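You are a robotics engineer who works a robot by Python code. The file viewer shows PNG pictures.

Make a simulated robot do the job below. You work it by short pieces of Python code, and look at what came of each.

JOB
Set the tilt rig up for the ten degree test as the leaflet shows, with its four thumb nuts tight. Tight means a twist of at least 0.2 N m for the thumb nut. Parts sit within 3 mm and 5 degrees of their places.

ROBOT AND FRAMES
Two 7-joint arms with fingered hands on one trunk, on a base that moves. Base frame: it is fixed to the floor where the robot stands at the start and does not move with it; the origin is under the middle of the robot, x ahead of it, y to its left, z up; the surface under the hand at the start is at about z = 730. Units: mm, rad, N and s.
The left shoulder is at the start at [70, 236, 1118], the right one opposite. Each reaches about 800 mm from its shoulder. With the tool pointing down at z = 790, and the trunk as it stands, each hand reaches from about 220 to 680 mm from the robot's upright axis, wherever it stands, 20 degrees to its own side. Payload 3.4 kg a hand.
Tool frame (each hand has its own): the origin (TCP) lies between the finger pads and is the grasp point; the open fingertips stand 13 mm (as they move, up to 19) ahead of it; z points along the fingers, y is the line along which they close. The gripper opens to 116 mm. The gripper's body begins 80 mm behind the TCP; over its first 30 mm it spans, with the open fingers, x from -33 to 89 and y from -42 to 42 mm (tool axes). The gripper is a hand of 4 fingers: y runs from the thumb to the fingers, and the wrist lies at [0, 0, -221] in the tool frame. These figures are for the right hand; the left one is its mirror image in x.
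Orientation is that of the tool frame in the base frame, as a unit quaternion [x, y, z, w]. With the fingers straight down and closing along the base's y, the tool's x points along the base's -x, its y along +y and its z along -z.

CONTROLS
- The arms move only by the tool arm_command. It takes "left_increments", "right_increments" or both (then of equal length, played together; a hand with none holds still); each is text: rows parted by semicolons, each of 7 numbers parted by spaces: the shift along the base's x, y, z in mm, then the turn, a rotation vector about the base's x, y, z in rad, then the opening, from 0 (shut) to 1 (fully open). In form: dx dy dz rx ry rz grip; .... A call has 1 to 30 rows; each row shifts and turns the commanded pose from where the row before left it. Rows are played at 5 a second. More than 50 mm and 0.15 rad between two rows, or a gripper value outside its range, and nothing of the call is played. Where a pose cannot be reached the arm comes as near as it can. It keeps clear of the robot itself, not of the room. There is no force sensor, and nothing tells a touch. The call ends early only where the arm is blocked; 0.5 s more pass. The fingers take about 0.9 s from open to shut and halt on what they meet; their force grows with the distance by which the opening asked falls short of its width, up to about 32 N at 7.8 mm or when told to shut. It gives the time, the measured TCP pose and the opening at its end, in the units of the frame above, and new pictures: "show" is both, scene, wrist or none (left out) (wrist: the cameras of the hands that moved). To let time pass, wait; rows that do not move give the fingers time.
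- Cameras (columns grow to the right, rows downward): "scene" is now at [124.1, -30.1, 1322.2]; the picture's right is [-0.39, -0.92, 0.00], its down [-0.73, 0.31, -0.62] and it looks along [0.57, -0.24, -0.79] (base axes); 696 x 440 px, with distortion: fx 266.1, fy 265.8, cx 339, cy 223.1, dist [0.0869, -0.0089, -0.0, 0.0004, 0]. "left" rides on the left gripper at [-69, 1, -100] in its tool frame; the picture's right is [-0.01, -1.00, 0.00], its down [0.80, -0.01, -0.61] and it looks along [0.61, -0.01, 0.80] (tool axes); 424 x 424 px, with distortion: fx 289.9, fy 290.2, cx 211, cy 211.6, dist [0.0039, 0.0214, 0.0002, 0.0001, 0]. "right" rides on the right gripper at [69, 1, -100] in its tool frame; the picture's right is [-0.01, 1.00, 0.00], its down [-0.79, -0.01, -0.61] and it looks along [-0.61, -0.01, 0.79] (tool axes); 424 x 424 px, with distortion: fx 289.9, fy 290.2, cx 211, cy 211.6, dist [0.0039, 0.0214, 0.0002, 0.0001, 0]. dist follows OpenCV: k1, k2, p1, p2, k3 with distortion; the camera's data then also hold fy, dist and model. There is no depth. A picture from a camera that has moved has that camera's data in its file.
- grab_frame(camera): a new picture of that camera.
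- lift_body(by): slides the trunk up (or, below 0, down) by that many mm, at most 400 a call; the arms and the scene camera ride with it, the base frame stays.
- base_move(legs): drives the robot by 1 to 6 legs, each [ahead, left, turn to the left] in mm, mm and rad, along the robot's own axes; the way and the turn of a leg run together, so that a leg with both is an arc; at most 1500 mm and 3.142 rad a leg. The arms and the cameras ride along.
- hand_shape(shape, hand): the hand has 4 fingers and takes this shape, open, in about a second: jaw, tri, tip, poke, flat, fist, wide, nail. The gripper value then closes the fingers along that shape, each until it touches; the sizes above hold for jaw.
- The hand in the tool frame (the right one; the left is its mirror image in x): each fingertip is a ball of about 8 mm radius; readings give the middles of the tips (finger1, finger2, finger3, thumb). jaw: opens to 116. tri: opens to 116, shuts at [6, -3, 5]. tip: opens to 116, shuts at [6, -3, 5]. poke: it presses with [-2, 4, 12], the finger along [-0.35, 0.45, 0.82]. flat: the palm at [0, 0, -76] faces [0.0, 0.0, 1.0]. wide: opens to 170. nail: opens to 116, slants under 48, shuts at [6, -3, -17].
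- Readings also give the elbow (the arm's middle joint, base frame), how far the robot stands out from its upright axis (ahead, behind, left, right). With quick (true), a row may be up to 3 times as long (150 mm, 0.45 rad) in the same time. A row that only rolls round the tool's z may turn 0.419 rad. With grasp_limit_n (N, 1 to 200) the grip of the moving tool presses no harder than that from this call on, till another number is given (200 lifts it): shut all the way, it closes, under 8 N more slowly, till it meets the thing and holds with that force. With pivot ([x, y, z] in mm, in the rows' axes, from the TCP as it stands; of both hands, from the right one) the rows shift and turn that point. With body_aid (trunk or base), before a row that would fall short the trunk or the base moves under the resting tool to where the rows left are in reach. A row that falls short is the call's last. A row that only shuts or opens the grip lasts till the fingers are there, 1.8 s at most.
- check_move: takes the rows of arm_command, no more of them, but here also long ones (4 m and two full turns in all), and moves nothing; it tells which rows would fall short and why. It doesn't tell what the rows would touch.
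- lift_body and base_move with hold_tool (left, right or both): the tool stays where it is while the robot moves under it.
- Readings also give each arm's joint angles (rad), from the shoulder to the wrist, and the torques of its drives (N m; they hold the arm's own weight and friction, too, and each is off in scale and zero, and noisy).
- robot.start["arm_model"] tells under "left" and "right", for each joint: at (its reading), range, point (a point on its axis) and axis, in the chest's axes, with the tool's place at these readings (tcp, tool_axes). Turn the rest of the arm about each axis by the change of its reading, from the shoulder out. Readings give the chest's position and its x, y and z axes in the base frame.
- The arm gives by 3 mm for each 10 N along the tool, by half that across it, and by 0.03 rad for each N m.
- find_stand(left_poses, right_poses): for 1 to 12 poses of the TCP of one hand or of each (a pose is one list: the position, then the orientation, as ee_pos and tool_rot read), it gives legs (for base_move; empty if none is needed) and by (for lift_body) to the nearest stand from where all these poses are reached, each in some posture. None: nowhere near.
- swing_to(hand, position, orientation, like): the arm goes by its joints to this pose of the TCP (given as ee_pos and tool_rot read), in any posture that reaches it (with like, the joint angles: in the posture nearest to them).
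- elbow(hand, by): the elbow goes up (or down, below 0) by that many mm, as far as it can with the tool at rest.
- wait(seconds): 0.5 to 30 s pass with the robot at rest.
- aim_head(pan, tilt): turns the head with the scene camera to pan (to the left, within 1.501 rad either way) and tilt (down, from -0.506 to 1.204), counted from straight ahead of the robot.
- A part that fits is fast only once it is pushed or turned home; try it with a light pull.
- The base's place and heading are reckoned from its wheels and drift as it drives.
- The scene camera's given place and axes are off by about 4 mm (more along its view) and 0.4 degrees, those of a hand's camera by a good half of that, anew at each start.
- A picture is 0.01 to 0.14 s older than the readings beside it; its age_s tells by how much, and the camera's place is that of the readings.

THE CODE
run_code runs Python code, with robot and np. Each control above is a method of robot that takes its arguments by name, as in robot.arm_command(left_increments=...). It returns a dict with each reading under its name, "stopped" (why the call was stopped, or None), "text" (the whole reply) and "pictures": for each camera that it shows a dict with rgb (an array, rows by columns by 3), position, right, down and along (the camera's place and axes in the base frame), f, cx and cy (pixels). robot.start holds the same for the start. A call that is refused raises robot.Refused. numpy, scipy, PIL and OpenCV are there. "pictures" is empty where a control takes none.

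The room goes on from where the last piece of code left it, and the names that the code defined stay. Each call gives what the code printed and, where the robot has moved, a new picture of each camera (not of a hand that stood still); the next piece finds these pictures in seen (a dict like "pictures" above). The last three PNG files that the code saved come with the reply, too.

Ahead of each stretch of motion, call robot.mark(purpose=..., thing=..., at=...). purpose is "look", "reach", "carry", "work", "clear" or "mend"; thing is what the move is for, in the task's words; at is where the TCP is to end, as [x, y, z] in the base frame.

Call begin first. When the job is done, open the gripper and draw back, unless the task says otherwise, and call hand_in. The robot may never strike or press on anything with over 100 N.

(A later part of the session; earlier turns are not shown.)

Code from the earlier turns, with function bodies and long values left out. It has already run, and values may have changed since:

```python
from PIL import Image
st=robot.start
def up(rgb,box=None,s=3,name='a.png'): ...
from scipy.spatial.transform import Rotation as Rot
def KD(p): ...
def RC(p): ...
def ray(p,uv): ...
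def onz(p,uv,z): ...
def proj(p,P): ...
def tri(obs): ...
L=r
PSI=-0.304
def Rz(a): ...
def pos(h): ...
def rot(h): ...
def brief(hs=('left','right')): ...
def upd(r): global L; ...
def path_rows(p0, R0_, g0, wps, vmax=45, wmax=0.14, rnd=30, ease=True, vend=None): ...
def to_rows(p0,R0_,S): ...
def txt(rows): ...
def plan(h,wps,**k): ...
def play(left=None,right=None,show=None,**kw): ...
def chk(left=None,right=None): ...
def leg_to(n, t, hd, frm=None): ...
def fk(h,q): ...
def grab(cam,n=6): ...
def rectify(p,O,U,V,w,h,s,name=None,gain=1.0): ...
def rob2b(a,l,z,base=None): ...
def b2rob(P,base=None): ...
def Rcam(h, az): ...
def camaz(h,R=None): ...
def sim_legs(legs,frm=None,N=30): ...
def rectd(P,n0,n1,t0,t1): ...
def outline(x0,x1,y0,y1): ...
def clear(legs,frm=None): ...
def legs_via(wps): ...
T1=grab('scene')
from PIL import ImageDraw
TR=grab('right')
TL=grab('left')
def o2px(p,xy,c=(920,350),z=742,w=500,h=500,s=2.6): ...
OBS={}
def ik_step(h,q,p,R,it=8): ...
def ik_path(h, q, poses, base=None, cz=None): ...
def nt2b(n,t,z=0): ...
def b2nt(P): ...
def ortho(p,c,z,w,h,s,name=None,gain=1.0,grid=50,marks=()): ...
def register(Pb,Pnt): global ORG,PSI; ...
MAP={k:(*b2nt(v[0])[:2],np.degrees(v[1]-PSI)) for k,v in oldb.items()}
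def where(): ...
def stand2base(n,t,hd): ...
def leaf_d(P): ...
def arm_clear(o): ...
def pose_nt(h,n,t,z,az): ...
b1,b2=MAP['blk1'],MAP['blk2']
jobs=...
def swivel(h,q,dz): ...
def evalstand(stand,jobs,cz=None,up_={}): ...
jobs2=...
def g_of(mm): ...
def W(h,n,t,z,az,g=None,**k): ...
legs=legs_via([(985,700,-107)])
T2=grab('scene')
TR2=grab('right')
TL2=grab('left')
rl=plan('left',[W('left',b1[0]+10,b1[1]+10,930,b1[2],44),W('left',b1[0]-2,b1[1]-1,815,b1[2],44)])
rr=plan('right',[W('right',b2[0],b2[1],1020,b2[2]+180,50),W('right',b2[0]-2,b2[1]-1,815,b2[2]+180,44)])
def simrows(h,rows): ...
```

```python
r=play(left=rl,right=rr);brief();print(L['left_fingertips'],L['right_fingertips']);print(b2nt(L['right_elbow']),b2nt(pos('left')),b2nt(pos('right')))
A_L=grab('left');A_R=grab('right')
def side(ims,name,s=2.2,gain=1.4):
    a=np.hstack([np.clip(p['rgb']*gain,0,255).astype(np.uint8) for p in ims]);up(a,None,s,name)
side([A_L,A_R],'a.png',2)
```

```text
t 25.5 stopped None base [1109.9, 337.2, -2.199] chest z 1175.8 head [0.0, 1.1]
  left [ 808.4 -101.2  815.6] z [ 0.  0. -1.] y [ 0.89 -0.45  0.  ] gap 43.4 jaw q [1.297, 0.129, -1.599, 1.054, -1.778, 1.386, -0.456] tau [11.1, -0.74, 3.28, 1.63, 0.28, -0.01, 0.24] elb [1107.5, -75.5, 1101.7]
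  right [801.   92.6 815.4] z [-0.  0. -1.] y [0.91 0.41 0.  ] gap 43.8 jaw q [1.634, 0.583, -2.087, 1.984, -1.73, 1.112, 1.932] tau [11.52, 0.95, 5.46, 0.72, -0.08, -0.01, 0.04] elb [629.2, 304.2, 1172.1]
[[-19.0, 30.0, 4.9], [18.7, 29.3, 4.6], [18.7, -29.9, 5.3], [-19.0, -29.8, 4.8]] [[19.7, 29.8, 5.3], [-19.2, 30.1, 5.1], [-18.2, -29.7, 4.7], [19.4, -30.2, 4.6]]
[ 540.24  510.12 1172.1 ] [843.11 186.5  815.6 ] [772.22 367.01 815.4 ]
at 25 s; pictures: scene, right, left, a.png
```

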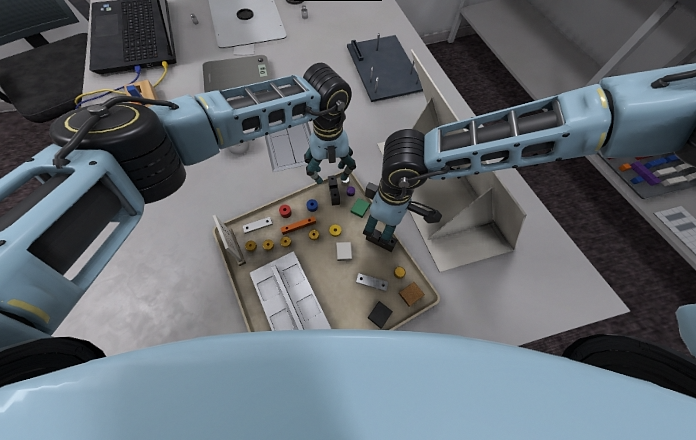

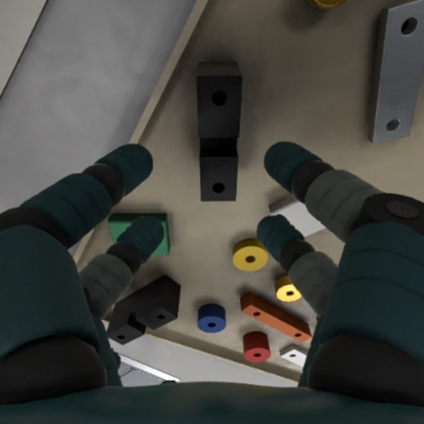

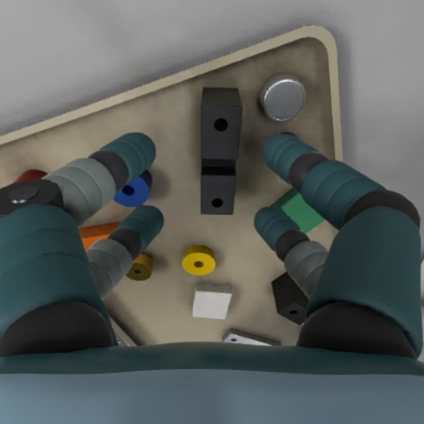

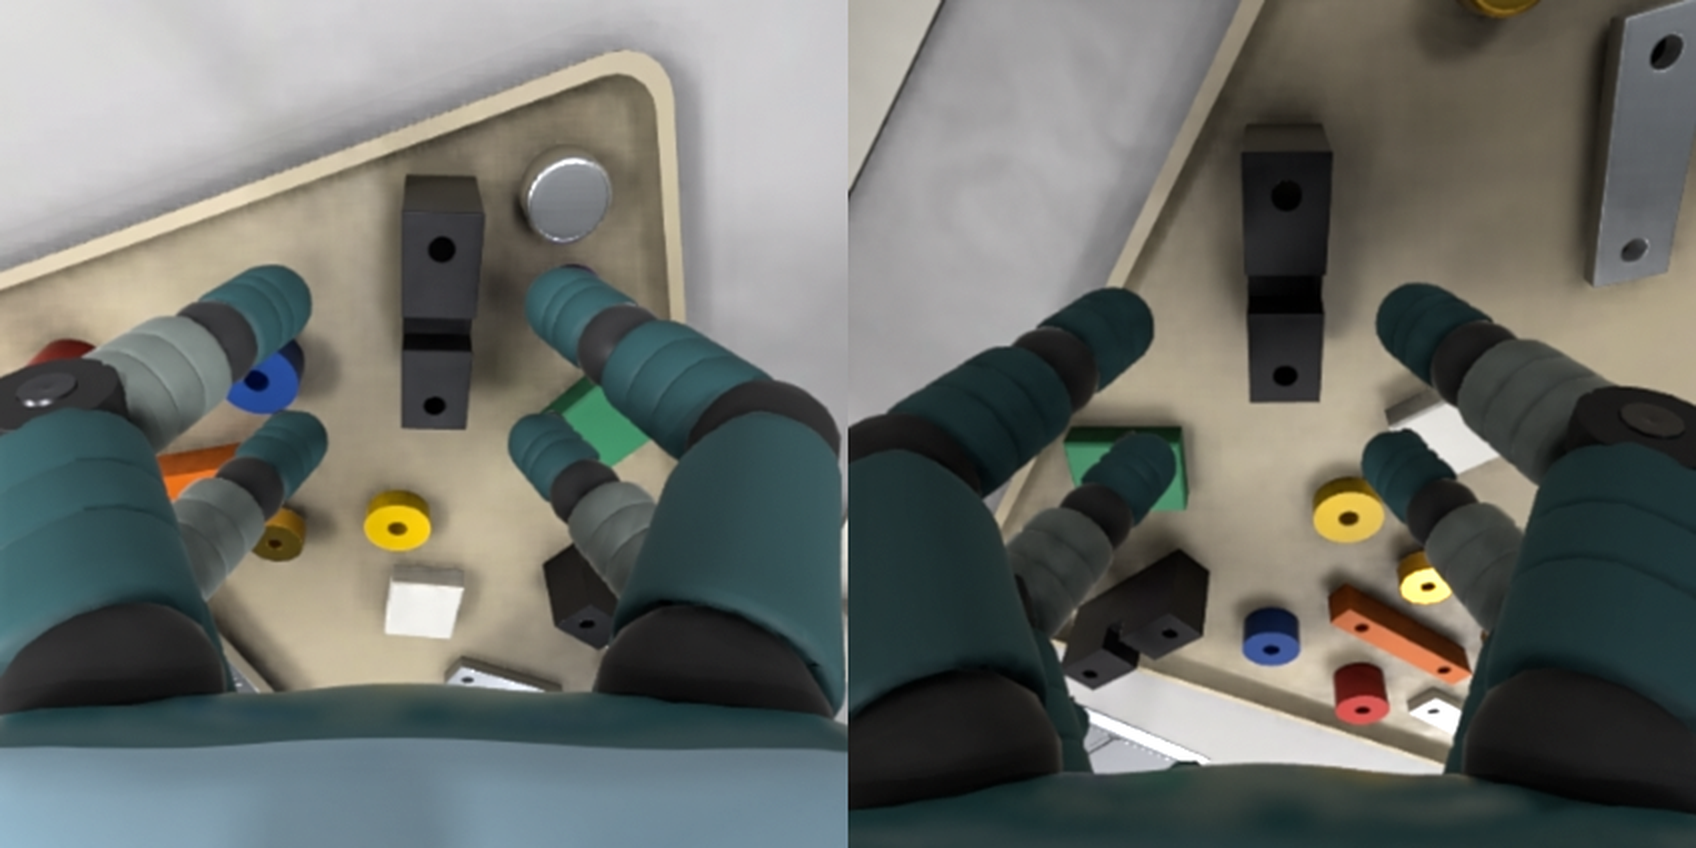

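```python
from scipy.optimize import least_squares
from scipy.ndimage import map_coordinates, gaussian_filter
def blob(p,uv,rad,it=4):
    g=p['rgb'].astype(float).max(2);uv=np.array(uv,float)
    for i in range(it):
        R=int(rad*1.7+3);x0,y0=int(round(uv[0])),int(round(uv[1]))
        if min(x0,y0)<R or x0+R>=g.shape[1] or y0+R>=g.shape[0]: return None
        yy,xx=np.mgrid[y0-R:y0+R+1,x0-R:x0+R+1];w=g[y0-R:y0+R+1,x0-R:x0+R+1];d=np.hypot(xx-uv[0],yy-uv[1])
        ring=w[(d>rad+0.8)&(d<rad*1.4+1.8)];hi=np.percentile(ring,35);lo=w[d<rad+1].min()
        a=np.clip((hi-0.2*(hi-lo)-w)/(0.6*(hi-lo)+1e-6),0,1)*(d<rad*1.25+1.0)
        if a.sum()<0.5:return None
        uv=np.array([(a*xx).sum(),(a*yy).sum()])/a.sum()
    return uv
def crop_marks(p,uvs,box=None,s=3,gain=1.3,labels=None):
    im=Image.fromarray(np.clip(p['rgb']*gain,0,255).astype(np.uint8))
    box=box or (0,0,im.width,im.height);im=im.crop(box);im=im.resize((int(im.width*s),int(im.height*s)),Image.BICUBIC);d=ImageDraw.Draw(im)
    for i,u in enumerate(uvs):
        x,y=(u[0]+.5-box[0])*s,(u[1]+.5-box[1])*s;d.line([x-3,y,x+3,y],fill=(0,255,255));d.line([x,y-3,x,y+3],fill=(0,255,255))
        if labels: d.text((x+5,y+3),str(labels[i]),fill=(255,0,255))
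    return im
def hcat(ims,name):
    W_=sum(i.width for i in ims);H=max(i.height for i in ims);o=Image.new('RGB',(W_,H));x=0
    for i in ims:o.paste(i,(x,0));x+=i.width
    o.save(name)
def o2(p,x,y): return proj(p,nt2b(900+280-y/2.2,350+280-x/2.2,768))[0]
VIEWS={'T1':(T1,'scene',1),'TR':(TR,'right',1),'TL':(TL,'left',1),'T2':(T2,'scene',0),'TR2':(TR2,'right',0),'TL2':(TL2,'left',0),'AL':(A_L,'left',0),'AR':(A_R,'right',0)}
g0={'T2':{k:o2(T2,*v) for k,v in dict(nut1=(741,218),nut2=(720,307),nut3=(709,398),nut4=(705,553),yellow=(695,672),red=(903,435),blue=(892,592),barA=(785,422),barB=(796,551),blk1a=(913,737),blk1b=(1029,753),blk2a=(624,862),blk2b=(540,943),s1a=(850,217),s1b=(858,328),strap2a=(399,718),strap2b=(337,811)).items()},
'TL2':dict(nut1=(208,88),nut2=(236,98),nut3=(266,103),nut4=(316,107),yellow=(353,111),red=(294,33),blue=(351,39),barA=(279,78),barB=(324,77),s1a=(210,42),s1b=(250,41),blk1a=(409,46)),
'TR2':dict(nut4=(390,126),yellow=(352,122),blk2a=(309,95),blk2b=(288,61),blk1a=(323,183),blk1b=(311,206)),
'AL':dict(blk1b=(220.5,124),blk1a=(217,202.5),blue=(128,190),nut4=(137,271.5),yellow=(198.5,264),blk2a=(293,312)),
'AR':dict(blk2b=(219,97),blk2a=(218,187.5),yellow=(250,259),nut4=(289.5,293),blue=(211,324.5),red=(257,355),barB=(256,313.5),barA=(297.5,335),blk1a=(160.5,317),blk1b=(121,337),s1b=(293,355.5)),
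'T1':{},'TR':{},'TL':{}}
for k,obs in OBS.items():
    if k[:2] in('wh','pl','gr'):continue
    for p,uv in obs:
        g0['T1' if p is T1 else 'TR' if p is TR else 'TL'][k]=uv
G={}
for v,d in g0.items():
    p=VIEWS[v][0];G[v]={}
    for k,uv in d.items():
        X=onz(p,[uv],750)[0];dist=(X-p['position'])@p['along'];rad=3.4*p['f']/dist
        b=blob(p,uv,rad)
        if b is not None and np.linalg.norm(b-uv)<2: G[v][k]=b
        else: print('miss',v,k,b)
hcat([crop_marks(VIEWS[v][0],list(G[v].values()),(100,0,424,380),2.2) for v in ('AL','AR')],'a.png')
def cam_adj(p,d):
    # d: 3 shift (camera axes, mm), 3 rotvec (camera axes, mrad)
    R=RC(p);U,_,Vt=np.linalg.svd(R);R=U@Vt
    q=dict(p);q['position']=np.array(p['position'])+R.T@d[:3];Rn=Rot.from_rotvec(np.array(d[3:])/1000).as_matrix().T@R
    q['right'],q['down'],q['along']=Rn;return q
def fproj(p,P):
    c=(np.array(P,float).reshape(-1,3)-p['position'])@RC(p).T
    x=c[:,0]/c[:,2];y=c[:,1]/c[:,2];r2=x*x+y*y;k=p['dist'];f=1+k[0]*r2+k[1]*r2*r2
    return np.c_[(x*f+2*k[2]*x*y+k[3]*(r2+2*x*x))*p['f']+p['cx'],(y*f+k[2]*(r2+2*y*y)+2*k[3]*x*y)*p['fy']+p['cy']]
names=sorted({k for d in G.values() for k in d});vn=list(VIEWS)
X0=np.array([onz(T2,[G['T2'][k]],750)[0] for k in names]);cams=['scene','left','right']
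def unpack(x): 
    return x[:18].reshape(3,6),x[18:18+6*len(vn)].reshape(-1,6),x[18+6*len(vn):21+6*len(vn)],x[21+6*len(vn):].reshape(-1,3)
def res(x,ret=False):
    M,N,O_,X=unpack(x);r=[];per={}
    for i,v in enumerate(vn):
        p,c,s=VIEWS[v];q=cam_adj(p,M[cams.index(c)]+N[i]);P=X[[names.index(k) for k in G[v]]]
        if s: P=Rz(O_[2]/1000).apply(P-X0.mean(0))+X0.mean(0)+[O_[0],O_[1],0]
        e=fproj(q,P)-np.array(list(G[v].values()));per[v]=e;r.append(e.ravel()/0.2)
    if ret:return per
    r+= [(M/np.array([[3,3,4,5,5,5],[1.7,1.7,2.3,3,3,3],[1.7,1.7,2.3,3,3,3]])).ravel(),(N/[.6,.6,.6,2,2,2]).ravel(),O_/20]
    return np.concatenate(r)
sol=least_squares(res,np.r_[np.zeros(21+6*len(vn)),X0.ravel()],loss='soft_l1',f_scale=2)
M,N,O_,X=unpack(sol.x);print('mount',M,'\nnoise',N,'\nodo',O_)
for v,e in res(sol.x,True).items():print(v,np.abs(e).mean().round(2),np.abs(e).max().round(2))
for k,x in zip(names,X):print(k,b2nt(x))
PT=dict(zip(names,X));print(np.linalg.norm(PT['blk1a']-PT['blk1b']),np.linalg.norm(PT['blk2a']-PT['blk2b']),np.linalg.norm(PT['barA']-PT['barB']),np.linalg.norm(PT['s1a']-PT['s1b']))
```

```text
miss TR2 blk1a [323.75 180.99]
miss TL barB None
mount [[ 2.18  3.24  9.6  -5.05  1.6   1.68]
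 [ 0.61  0.5  -5.66 -1.83  0.18 -2.31]
 [ 1.7  -1.48 -0.94  4.15  0.1   1.64]] 
noise [[ 0.05  0.02  0.09 -0.31  0.26 -0.21]
 [ 0.03  0.15 -0.4  -0.96  0.38  0.7 ]
 [-0.02  0.01 -0.18  0.18  0.8  -0.1 ]
 [ 0.03  0.1   0.05 -0.42 -0.01  0.48]
 [ 0.39 -0.13  0.2   0.75  0.19  0.85]
 [ 0.01  0.25  0.18 -1.19  0.02 -0.53]
 [ 0.09 -0.19 -0.25  0.19 -0.74 -0.33]
 [-0.21 -0.19  0.12  1.89 -0.54 -0.84]] 
odo [ 1.26 -1.56  2.54]
T1 0.04 0.15
TR 0.04 0.09
TL 0.05 0.12
T2 0.05 0.16
TR2 0.05 0.12
TL2 0.04 0.14
AL 0.06 0.28
AR 0.04 0.08
barA [986.04 271.88 748.47]
barB [926.27 267.1  748.56]
blk1a [844.27 225.56 768.91]
blk1b [836.73 174.45 768.94]
blk2a [789.21 354.39 768.69]
blk2b [753.38 391.86 768.87]
blue [908.03 222.03 747.72]
nut1 [1080.14  290.62  746.95]
nut2 [1039.22  300.94  747.36]
nut3 [997.34 305.8  747.38]
nut4 [925.46 308.4  747.58]
red [979.81 219.86 752.7 ]
s1a [1081.94  237.14  740.44]
s1b [1030.36  233.34  740.59]
strap2a [848.63 447.7  739.65]
strap2b [805.37 476.44 739.85]
yellow [870.11 310.35 742.84]
51.667186382848904 51.85140916792288 59.960860510100424 51.716272586161715
at 25 s; pictures: a.png
```

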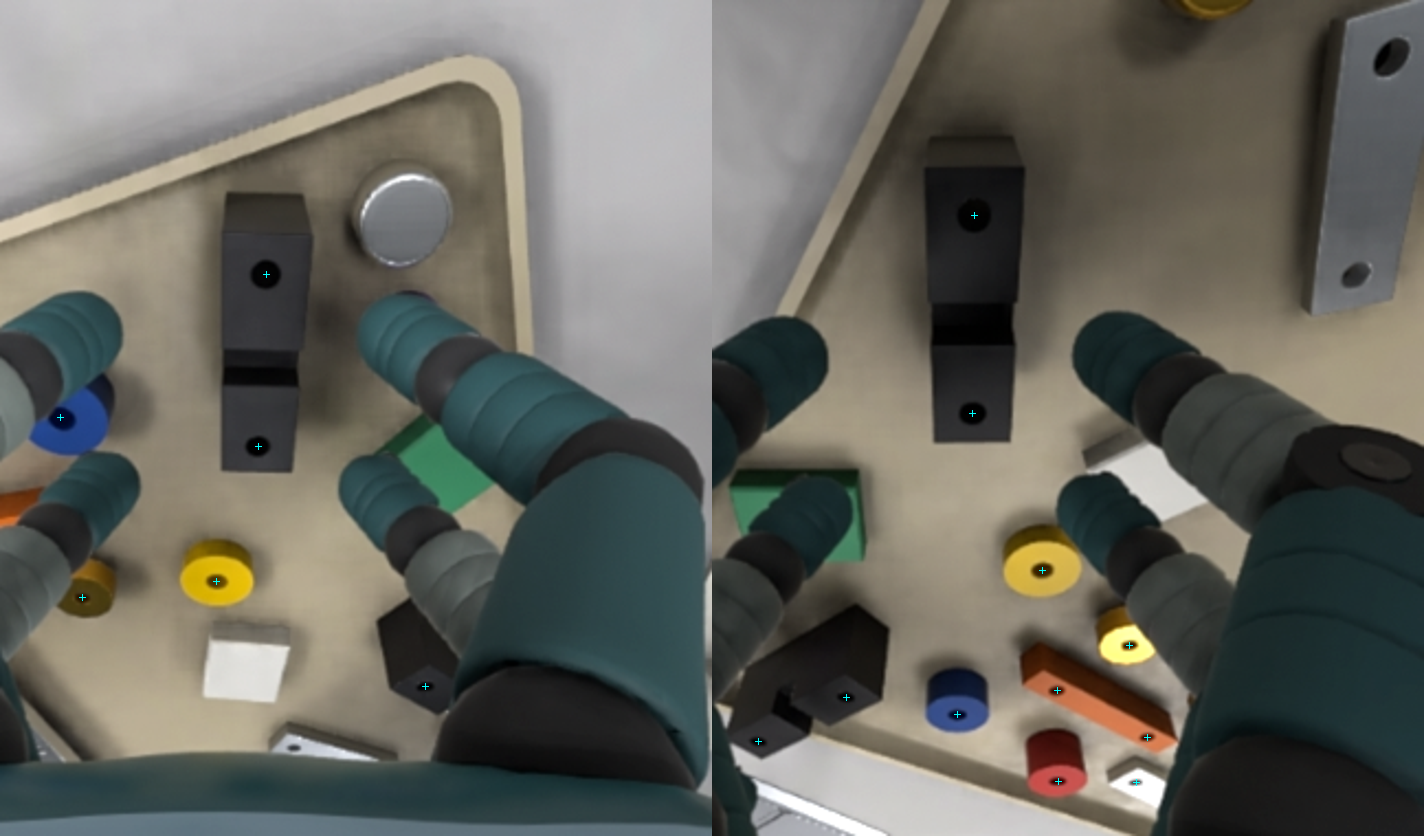

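```python
MOUNT={c:M[i].copy() for i,c in enumerate(cams)}
def cal(p,c): return cam_adj(p,MOUNT[c])
def sphere_sil(p,C,r,n=48):
    v=C-p['position'];d=np.linalg.norm(v);v=v/d;a=np.cross(v,p['down']);a/=np.linalg.norm(a);b=np.cross(v,a)
    th=np.linspace(0,2*np.pi,n,endpoint=False)
    return C-v*r*r/d+r*np.sqrt(1-r*r/d/d)*(np.cos(th)[:,None]*a+np.sin(th)[:,None]*b)
def draw(p,curves,box=None,s=3,gain=1.3,pts=None):
    im=Image.fromarray(np.clip(p['rgb']*gain,0,255).astype(np.uint8))
    box=box or (0,0,im.width,im.height);box=tuple(int(b) for b in box);im=im.crop(box);im=im.resize((int(im.width*s),int(im.height*s)),Image.BICUBIC);d=ImageDraw.Draw(im)
    cols=[(0,255,255),(255,0,255),(255,255,0),(0,255,0)]
    for i,c in enumerate(curves):
        for u in fproj(p,c):
            x,y=(u[0]+.5-box[0])*s,(u[1]+.5-box[1])*s;d.rectangle([x-.6,y-.6,x+.6,y+.6],fill=cols[i%4])
    return im
def toolcam(p,h,Lr):
    # camera expressed in the tool frame
    R=Rot.from_quat(Lr[h+'_tool_rot']).as_matrix();q=dict(p)
    q['position']=R.T@(np.array(p['position'])-Lr[h+'_ee_pos'])
    for k in('right','down','along'):q[k]=R.T@np.array(p[k])
    return q
for h,p in(('left',A_L),('right',A_R)):
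    q=toolcam(p,h,L);print(h,q['position'],RC(q).round(4).tolist())
    q=toolcam(st['pictures'][h],h,st);print(h,q['position'],RC(q).round(4).tolist())
ims=[]
for h,p in(('left',A_L),('right',A_R)):
    q=toolcam(cal(p,h),h,L);y=L[h+'_finger_gap']/2+8
    ims.append(draw(q,[sphere_sil(q,np.array([sx*19,sy*y,5]),8) for sx in(1,-1) for sy in (1,-1)],(100,115,320,265),6,1.6))
ims[0].save('a.png');ims[1].save('b.png')
```

```text
left [ -67.27    1.34 -100.43] [[-0.0111, -1.0, 0.0003], [0.7938, -0.0091, -0.6081], [0.608, -0.0066, 0.7939]]
left [-70.9    0.26 -99.3 ] [[-0.0061, -1.0, -0.0001], [0.7937, -0.0047, -0.6082], [0.6082, -0.0038, 0.7938]]
right [  70.09   -1.21 -100.51] [[-0.008, 1.0, 0.0016], [-0.7942, -0.0055, -0.6076], [-0.6076, -0.0061, 0.7942]]
right [  70.5     0.8  -100.16] [[-0.0104, 1.0, 0.0002], [-0.7942, -0.0081, -0.6076], [-0.6076, -0.0064, 0.7942]]
at 25 s; pictures: a.png, b.png
```

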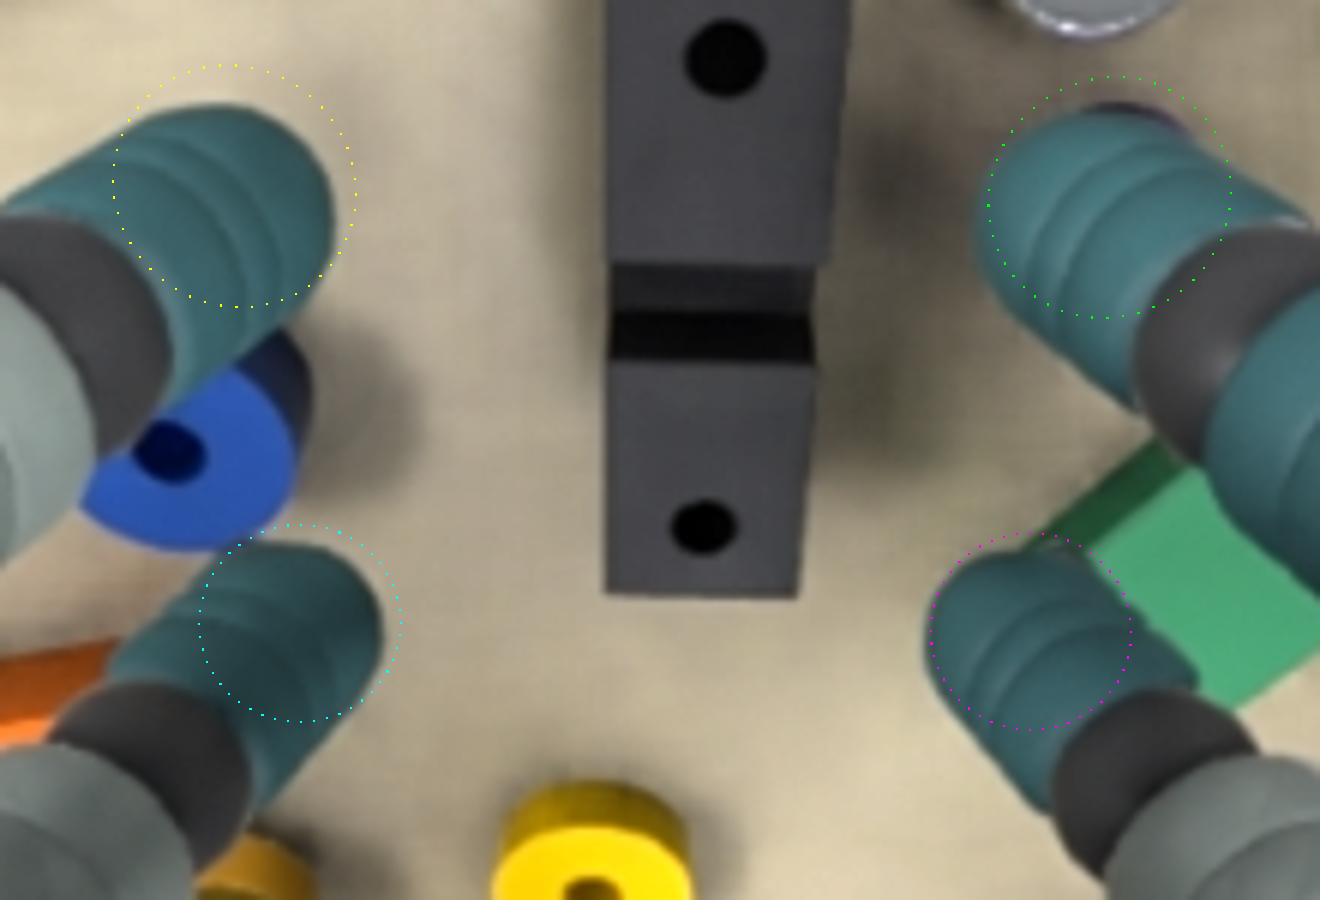

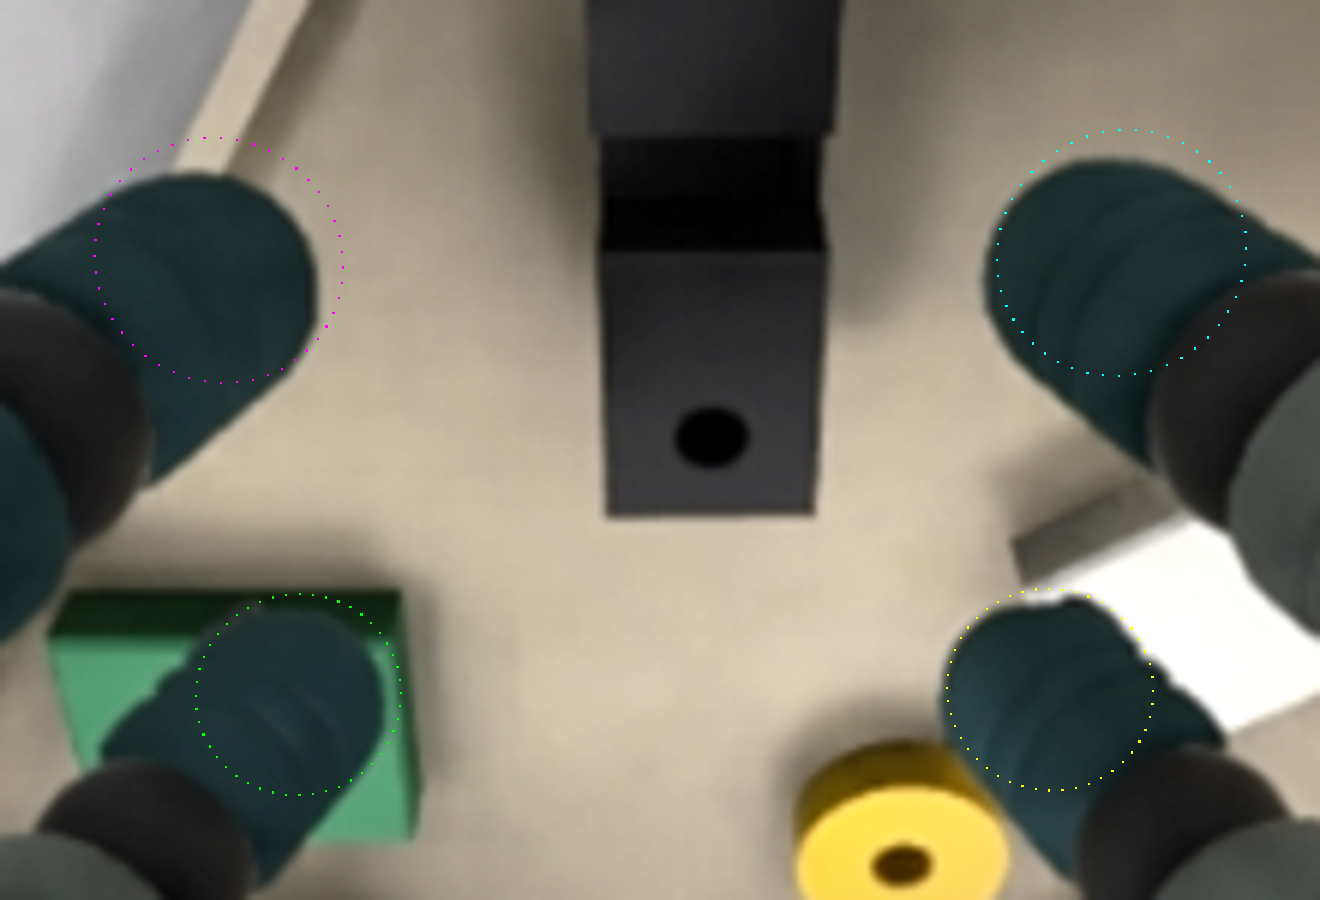

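```python
def rel(a,b):
    R=RC(a);return (R@(b['position']-a['position'])).round(2),(Rot.from_matrix(R@RC(b).T).as_rotvec()*1000).round(1)
print(rel(T1,TL),rel(T2,TL2))
def edge_search(p,uv,nrm,r,sig=0.6,pol=0,img=None):
    if img is None:
        if '_f' not in p: p['_f']=gaussian_filter(np.sqrt(p['rgb'].astype(float)+4)*12,(sig,sig,0))
        img=p['_f']
    s=np.arange(-r-0.75,r+0.76,0.25);t=np.c_[-nrm[:,1],nrm[:,0]]
    V=0
    for k in(-1,0,1):
        xy=uv[:,None,:]+s[None,:,None]*nrm[:,None,:]+k*0.8*t[:,None,:]
        V=V+np.stack([map_coordinates(img[...,c],[xy[...,1],xy[...,0]],order=1,mode='nearest') for c in range(3)],-1)/3
    D=V[:,4:]-V[:,:-4];sc=s[2:-2];g=np.linalg.norm(D,axis=2)
    if np.any(pol): g=np.where((np.reshape(pol,(-1,1))==0)|(np.sign(D.sum(2))==np.reshape(pol,(-1,1))),g,0)
    w=g*np.exp(-0.5*(sc/(r*1.2))**2);j=w.argmax(1);i=np.arange(len(uv))
    for _ in range(3):
        jl=np.clip(j-1,0,len(sc)-1);jr=np.clip(j+1,0,len(sc)-1);j=np.where(g[i,jl]>g[i,j],jl,np.where(g[i,jr]>g[i,j],jr,j))
    pk=g[i,j];win=np.abs(sc[None]-sc[j][:,None])<=1.26
    ww=np.clip(g-0.6*pk[:,None],0,None)*win;off=(ww*sc).sum(1)/(ww.sum(1)+1e-9)
    H,W_=img.shape[:2]
    ok=(j>0)&(j<len(sc)-1)&(uv[:,0]>2)&(uv[:,1]>2)&(uv[:,0]<W_-3)&(uv[:,1]<H-3)
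    return off,pk*ok
def edgefit(model,x0,prior=None,radii=(6,3,2,1.5),thr=3,verbose=True,fs=0.35):
    # model(x)-> list of (picture, points Nx3[, keepmask[, polarity]]); points run along a curve
    x=np.array(x0,float);x0=x.copy();prior=np.full(len(x),1e3) if prior is None else np.array(prior,float)
    for r in radii:
        tg=[]
        for it in model(x):
            p,P=it[0],it[1];uv=fproj(p,P);t=np.gradient(uv,axis=0);t/=np.linalg.norm(t,axis=1,keepdims=True)+1e-9;n=np.c_[t[:,1],-t[:,0]]
            off,g=edge_search(p,uv,n,r,pol=it[3] if len(it)>3 else 0)
            w=np.clip((g-thr)/(2*thr),0,1)
            if len(it)>2 and it[2] is not None: w=w*it[2]
            if 'mask' in p:
                ij=np.clip(np.round(uv).astype(int),0,[p['mask'].shape[1]-1,p['mask'].shape[0]-1]);w=w*(~p['mask'][ij[:,1],ij[:,0]])
            tg.append((uv+off[:,None]*n,n,w))
        def f(x,raw=False):
            e=[((fproj(it[0],it[1])-u)*n).sum(1)*np.sqrt(w) for it,(u,n,w) in zip(model(x),tg)]
            if raw:return e
            e=np.concatenate(e);c=max(fs,r/6)
            e=np.sign(e)*c*np.sqrt(np.log1p((e/c)**2))
            return np.r_[e/0.5,(x-x0)/prior]
        s=least_squares(f,x,diff_step=None,x_scale=np.minimum(prior,1));x=s.x
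    e=np.concatenate(f(x,True));w=np.concatenate([t[2] for t in tg]);m=w>0.3
    try: sd=np.sqrt(np.diag(np.linalg.inv(s.jac.T@s.jac)))
    except: sd=x*0
    if verbose: print('fit',x.round(2),'sd',sd.round(2),'n',m.sum(),'/',len(m),'med',np.median(np.abs(e[m])).round(2),'inl',(np.abs(e[m])<0.6).mean().round(2))
    return x
def showfit(model,x,name=None,s=None,gain=1.4,pad=25,size=700):
    its=model(x);ps=[]
    for it in its:
        if not any(it[0] is q for q in ps):ps.append(it[0])
    ims=[]
    for p in ps:
        cs=[it[1][np.asarray(it[2])>0] if len(it)>2 and it[2] is not None else it[1] for it in its if it[0] is p];cs=[c for c in cs if len(c)]
        if not cs: continue
        uv=fproj(p,np.vstack(cs))
        b=np.r_[np.maximum(uv.min(0)-pad,0),np.minimum(uv.max(0)+pad,p['rgb'].shape[1::-1])]
        ims.append(draw(p,cs,b,s or min(9,size/max(b[2]-b[0],b[3]-b[1])),gain))
    if name:hcat(ims,name)
    return ims
# nominal camera-in-tool: mirror-averaged readings
def nomcam(h):
    sg=1 if h=='right' else -1
    R=np.array([[-0.009,1.0*sg,0.0],[-0.794*sg,-0.007,-0.6079],[-0.6079*sg,-0.0055,0.794]]);U,_,Vt=np.linalg.svd(R)
    return np.array([69.0*sg,0.8,-100.0]),U@Vt
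NOM={h:nomcam(h) for h in('left','right')}
def intool(p,h,d=None):
    q=dict(p);q['position']=NOM[h][0].copy();q['right'],q['down'],q['along']=NOM[h][1]
    return cam_adj(q,MOUNT[h] if d is None else d)
TIPFIT={}
for h,pics in(('left',[(A_L,43.6),(TL2,115.9)]),('right',[(A_R,43.8),(TR2,116.0)])):
    for p,gp in pics: edge_search(p,np.zeros((1,2)),np.ones((1,2)),1)
    def model(x,h=h,pics=pics):
        out=[]
        for p,gp in pics:
            q=intool(p,h,np.r_[x[:3],MOUNT[h][3:]])
            for sx in(1,-1):
                for sy in(1,-1):
                    C=np.array([sx*19,sy*(gp/2+8),5]);P=sphere_sil(q,C,x[3]);u=fproj(q,P)-fproj(q,C)
                    v=fproj(q,C+[0,sy*(3 if gp<60 else 0),-5])[0]-fproj(q,C)[0];keep=(u@v)/np.linalg.norm(u,axis=1)/np.linalg.norm(v)<-0.15
                    out.append((q,P,keep))
        return out
    x=edgefit(model,np.r_[MOUNT[h][:3],7.8],radii=(8,4,2,1.5));TIPFIT[h]=x;print(MOUNT[h])
    showfit(model,x,'a.png' if h=='left' else 'b.png',gain=1.8,size=800)
```

```text
(array([-246.7 , -215.35,  340.45]), array([-1106.4,    36. ,  -374.1])) (array([-246.73, -216.96,  338.69]), array([-1105.9,    34.4,  -374.7]))
fit [ 1.29  0.84 -7.03  7.42] sd [0.04 0.08 0.15 0.05] n 159 / 384 med 0.31 inl 0.79
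[ 0.61  0.5  -5.66 -1.83  0.18 -2.31]
Traceback (most recent call last):
  File "code23", line 85, in <module>
    showfit(model,x,'a.png' if h=='left' else 'b.png',gain=1.8,size=800)
    ~~~~~~~^^^^^^^^^^^^^^^^^^^^^^^^^^^^^^^^^^^^^^^^^^^^^^^^^^^^^^^^^^^^^
  File "code23", line 59, in showfit
    ims.append(draw(p,cs,b,s or min(9,size/max(b[2]-b[0],b[3]-b[1])),gain))
               ~~~~^^^^^^^^^^^^^^^^^^^^^^^^^^^^^^^^^^^^^^^^^^^^^^^^^^^^^^^
  File "code22", line 10, in draw
    box=box or (0,0,im.width,im.height);box=tuple(int(b) for b in box);im=im.crop(box);im=im.resize((int(im.width*s),int(im.height*s)),Image.BICUBIC);d=ImageDraw.Draw(im)
        ^^^^^^^^^^^^^^^^^^^^^^^^^^^^^^^
ValueError: The truth value of an array with more than one element is ambiguous. Use a.any() or a.all()
at 25 s; pictures: none, as the robot has not moved
```

```python
def draw(p,curves,box=None,s=3,gain=1.3):
    im=Image.fromarray(np.clip(p['rgb']*gain,0,255).astype(np.uint8))
    if box is None: box=(0,0,im.width,im.height)
    box=tuple(int(b) for b in box);im=im.crop(box);im=im.resize((int(im.width*s),int(im.height*s)),Image.BICUBIC);d=ImageDraw.Draw(im)
    cols=[(0,255,255),(255,0,255),(255,255,0),(0,255,0)]
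    for i,c in enumerate(curves):
        for u in fproj(p,c):
            x,y=(u[0]+.5-box[0])*s,(u[1]+.5-box[1])*s;d.rectangle([x-.6,y-.6,x+.6,y+.6],fill=cols[i%4])
    return im
def tipmodel(h,pics):
    def model(x):
        out=[]
        for p,gp in pics:
            q=intool(p,h,np.r_[x[:3],MOUNT[h][3:]])
            for sx in(1,-1):
                for sy in(1,-1):
                    C=np.array([sx*19,sy*(gp/2+8),5]);P=sphere_sil(q,C,x[3]);u=fproj(q,P)-fproj(q,C)
                    v=fproj(q,C+[0,sy*(3 if gp<60 else 0),-5])[0]-fproj(q,C)[0];keep=(u@v)/np.linalg.norm(u,axis=1)/np.linalg.norm(v)<-0.15
                    out.append((q,P,keep))
        return out
    return model
for h,pics in(('left',[(A_L,43.6),(TL2,115.9)]),('right',[(A_R,43.8),(TR2,116.0)])):
    for p,gp in pics: edge_search(p,np.zeros((1,2)),np.ones((1,2)),1)
    model=tipmodel(h,pics)
    x=edgefit(model,np.r_[MOUNT[h][:3],7.8],radii=(8,4,2,1.5));TIPFIT[h]=x;print(MOUNT[h])
    showfit(model,x,'a.png' if h=='left' else 'b.png',gain=1.8,size=800)
```

```text
fit [ 1.29  0.84 -7.03  7.42] sd [0.04 0.08 0.15 0.05] n 159 / 384 med 0.31 inl 0.79
[ 0.61  0.5  -5.66 -1.83  0.18 -2.31]
fit [ 0.69 -3.21 -3.5   7.48] sd [0.04 0.06 0.15 0.05] n 163 / 384 med 0.41 inl 0.66
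[ 1.7  -1.48 -0.94  4.15  0.1   1.64]
at 25 s; pictures: a.png, b.png
```

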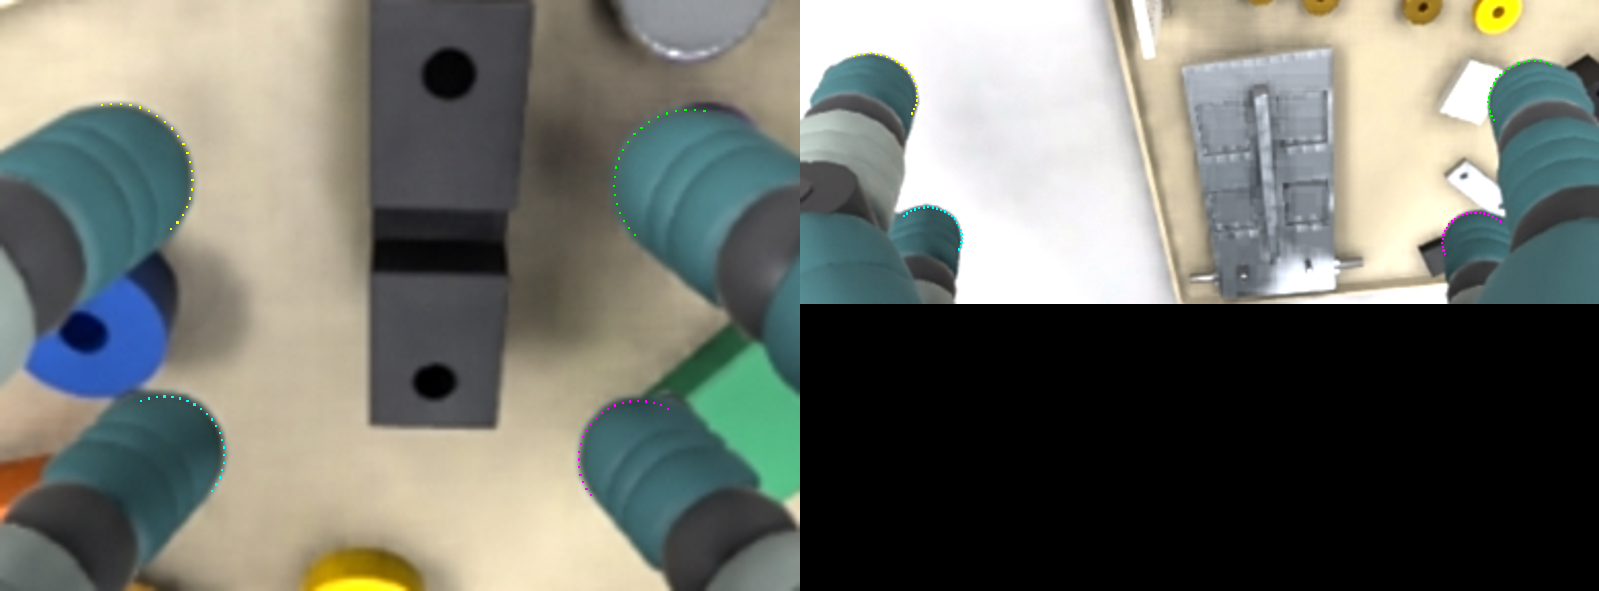

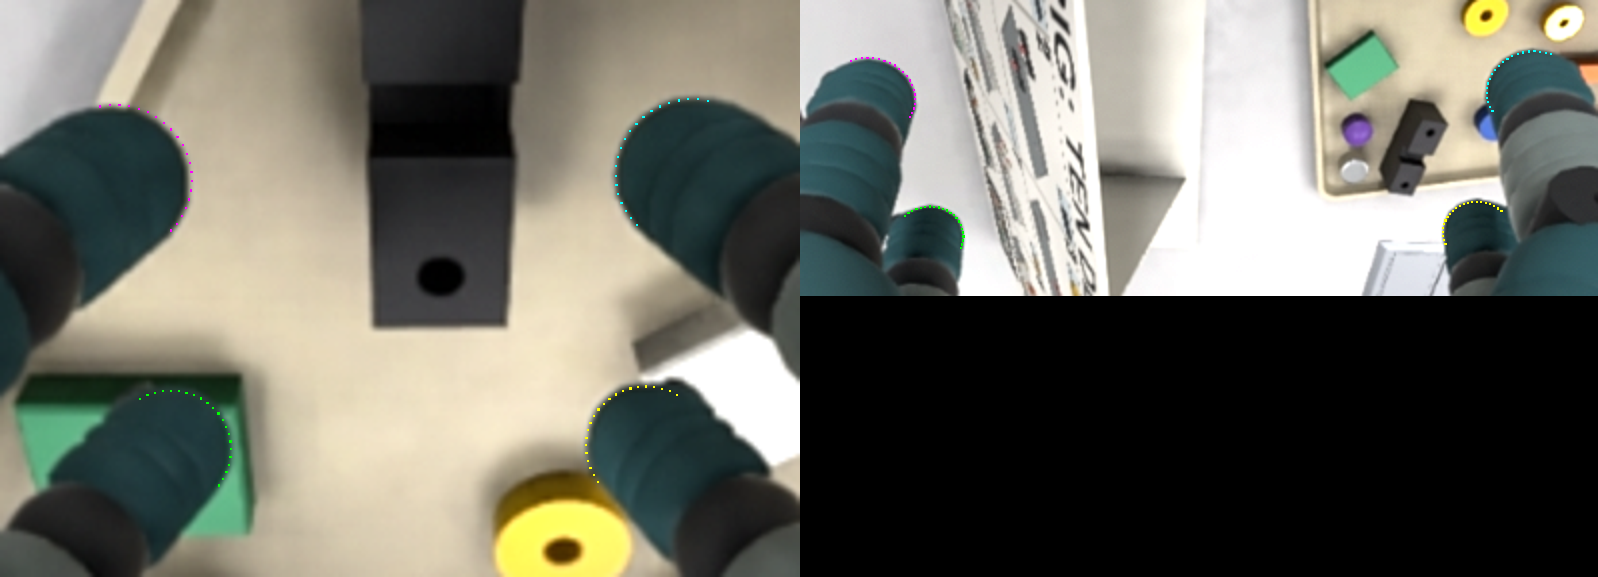

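```python
MOUNT['left'][:3]=[1.2,0.8,-6.3];MOUNT['right'][:3]=[0.8,-2.8,-2.6]
def prep(p,c):
    edge_search(p,np.zeros((1,2)),np.ones((1,2)),1)
    q=cal(p,c);q['cam']=c
    if c!='scene':
        U,_,Vt=np.linalg.svd(RC(p));Rc=U@Vt
        Rt=Rc.T@NOM[c][1];q['tR']=Rot.from_matrix(Rt);q['tp']=np.array(p['position'])-Rt@NOM[c][0]
    return q
def snap(c,n=4): return prep(grab(c,n),c)
def seg(a,b,n=None,m=0.1):
    a=np.array(a,float);b=np.array(b,float);n=n or 14
    return a+np.linspace(m,1-m,n)[:,None]*(b-a)
def circ(c,r,n=32,a0=0,a1=2*np.pi):
    th=np.linspace(a0,a1,n,endpoint=False);return np.array(c,float)+r*np.c_[np.cos(th),np.sin(th),0*th]
def xf(x,P):
    # x: n,t,z,yaw(deg)[,rx,ry deg about own axes] in desk frame
    R=Rz(np.radians(x[3])+PSI)
    if len(x)>4: R=R*Rot.from_rotvec(np.radians([x[4],x[5],0]))
    return np.asarray(P)@R.as_matrix().T+nt2b(*x[:3])
def inv_xf(x,P):
    R=Rz(np.radians(x[3])+PSI)
    if len(x)>4: R=R*Rot.from_rotvec(np.radians([x[4],x[5],0]))
    return (np.asarray(P)-nt2b(*x[:3]))@R.as_matrix()
def box_edges(c,x0,x1,y0,y1,z0,z1,top=True,n=14):
    # c: camera in object frame. visible edges of a box
    lo=np.array([x0,y0,z0],float);hi=np.array([x1,y1,z1],float);out=[]
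    vis=lambda ax,s:(c[ax]>hi[ax]+1.5) if s else (c[ax]<lo[ax]-1.5)
    for ax in range(3):
        a,b=[k for k in range(3) if k!=ax]
        for sa in(0,1):
            for sb in(0,1):
                if vis(a,sa) or vis(b,sb):
                    p0=lo.copy();p0[a]=(lo,hi)[sa][a];p0[b]=(lo,hi)[sb][b];p1=p0.copy();p1[ax]=hi[ax];out.append(seg(p0,p1,n))
    return out
def block_curves(c,Ln,Wd,H,gw,hr):
    s=np.sign(c[0]);a=Ln/2;b=Wd/2
    out=[circ([26,0,0],hr,24),circ([-26,0,0],hr,24),seg([a,-b,0],[a,b,0]),seg([-a,-b,0],[-a,b,0]),seg([gw/2,-b,0],[gw/2,b,0]),seg([-gw/2,-b,0],[-gw/2,b,0])]
    for sy in(1,-1):
        for sx in(1,-1):out.append(seg([sx*a,sy*b,0],[sx*gw/2,sy*b,0]))
    if abs(c[0])>a+3: out+=[seg([s*a,-b,-H],[s*a,b,-H]),seg([s*a,-b,-H],[s*a,-b,0]),seg([s*a,b,-H],[s*a,b,0])]
    return out
AL=prep(A_L,'left');AR=prep(A_R,'right')
FB={}
for h,p,k in(('left',AL,'blk1'),('right',AR,'blk2')):
    a,b=b2nt(PT[k+'a']),b2nt(PT[k+'b']);c=(a+b)/2
    def model(x,p=p):
        return [(p,xf(x[:4],C)) for C in block_curves(inv_xf(x[:4],p['position']),*x[4:])]
    x=edgefit(model,[c[0],c[1],c[2],MAP[k][2],72,22,33,12,3.5],radii=(7,4,2,1.5));FB[h]=x
    print(h,'tool from cam',b2nt(p['tp']),'reading',b2nt(pos(h)),'az',np.degrees(camaz(h,p['tR'])-PSI))
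    showfit(model,x,'a.png' if h=='left' else 'b.png',gain=2.2)
hcat([Image.open('a.png'),Image.open('b.png')],'a.png');import os;os.remove('b.png')
```

```text
fit [839.93 200.82 768.58 -98.31  71.42  21.73  35.68  10.84   3.43] sd [0.04 0.23 0.42 0.08 0.27 0.1  0.5  0.14 0.05] n 194 / 202 med 0.13 inl 1.0
left tool from cam [843.76 188.17 816.05] reading [843.11 186.5  815.6 ] az -97.52839018951792
fit [769.97 373.65 768.74 -46.23  72.01  21.62  35.69  11.14   3.53] sd [0.13 0.13 0.4  0.07 0.23 0.09 0.6  0.12 0.05] n 196 / 202 med 0.13 inl 0.98
right tool from cam [769.92 366.38 815.88] reading [772.22 367.01 815.4 ] az 133.8034265876556
at 25 s; pictures: a.png
```

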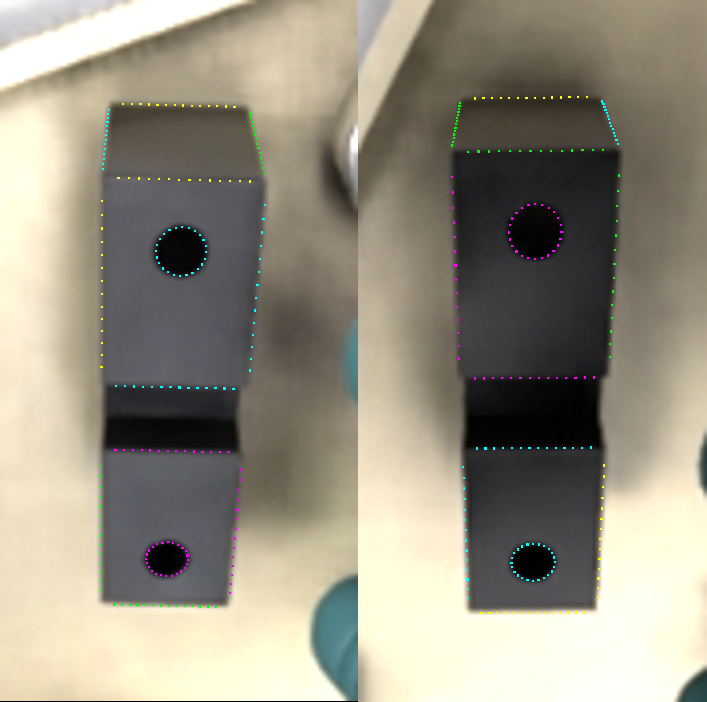

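```python
CUR={}
def pos(h): return CUR[h][0].copy() if h in CUR else np.array(L[h+'_ee_pos'],float)
def rot(h): return CUR[h][1] if h in CUR else Rot.from_quat(L[h+'_tool_rot'])
def upd(r):
    global L
    L=r;CUR.clear()
    if r['stopped']: print('STOPPED',r['stopped'])
    return r
def use(p): CUR[p['cam']]=(p['tp'].copy(),p['tR'])
def snap(c,n=4):
    p=prep(grab(c,n),c)
    if c!='scene':use(p)
    return p
def grip_rows(mm,n=1): return [np.r_[np.zeros(6),g_of(mm)]]*n
use(AL);use(AR)
xl,xr=FB['left'],FB['right']
rl=plan('left',[W('left',xl[0],xl[1],790,xl[3],34,v=20),W('left',xl[0],xl[1],763,xl[3],34,v=14)])
rr=plan('right',[W('right',xr[0],xr[1],790,xr[3]+180,34,v=20),W('right',xr[0],xr[1],763,xr[3]+180,34,v=14)])
r=play(left=rl,right=rr)
pl=snap('left');pr=snap('right')
def fitblock(p,x0,free6=False,radii=(4,2,1.5),show=None):
    def model(x):
        return [(p,xf(x,C)) for C in block_curves(inv_xf(x,p['position']),71.7,21.7,35.8,11.1,3.5)]
    x=edgefit(model,list(x0[:4])+([0,0] if free6 else []),radii=radii,prior=[5,5,5,5]+([2,2] if free6 else []))
    return x,showfit(model,x,None,gain=2.0)[0]
def intoolxyz(p,P): return p['tR'].inv().apply(np.array(P)-p['tp'])
ims=[]
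for p,x in((pl,xl),(pr,xr)):
    x,im=fitblock(p,x);ims.append(im);print(b2nt(p['tp']),'block top centre in tool',intoolxyz(p,nt2b(*x[:3])),'az',np.degrees(camaz(p['cam'])-PSI))
hcat(ims,'a.png')
```

```text
fit [839.93 200.19 766.96 -98.4 ] sd [0.03 0.06 0.1  0.06] n 202 / 202 med 0.17 inl 0.98
[837.92 202.23 761.37] block top centre in tool [-1.76  2.29 -5.58] az -98.07026287901819
fit [770.91 373.92 768.42 -46.02] sd [0.05 0.05 0.09 0.06] n 196 / 202 med 0.19 inl 0.87
[770.56 372.13 761.6 ] block top centre in tool [ 1.07  1.48 -6.83] az 133.82477624874417
at 27 s; pictures: scene, right, left, a.png
```

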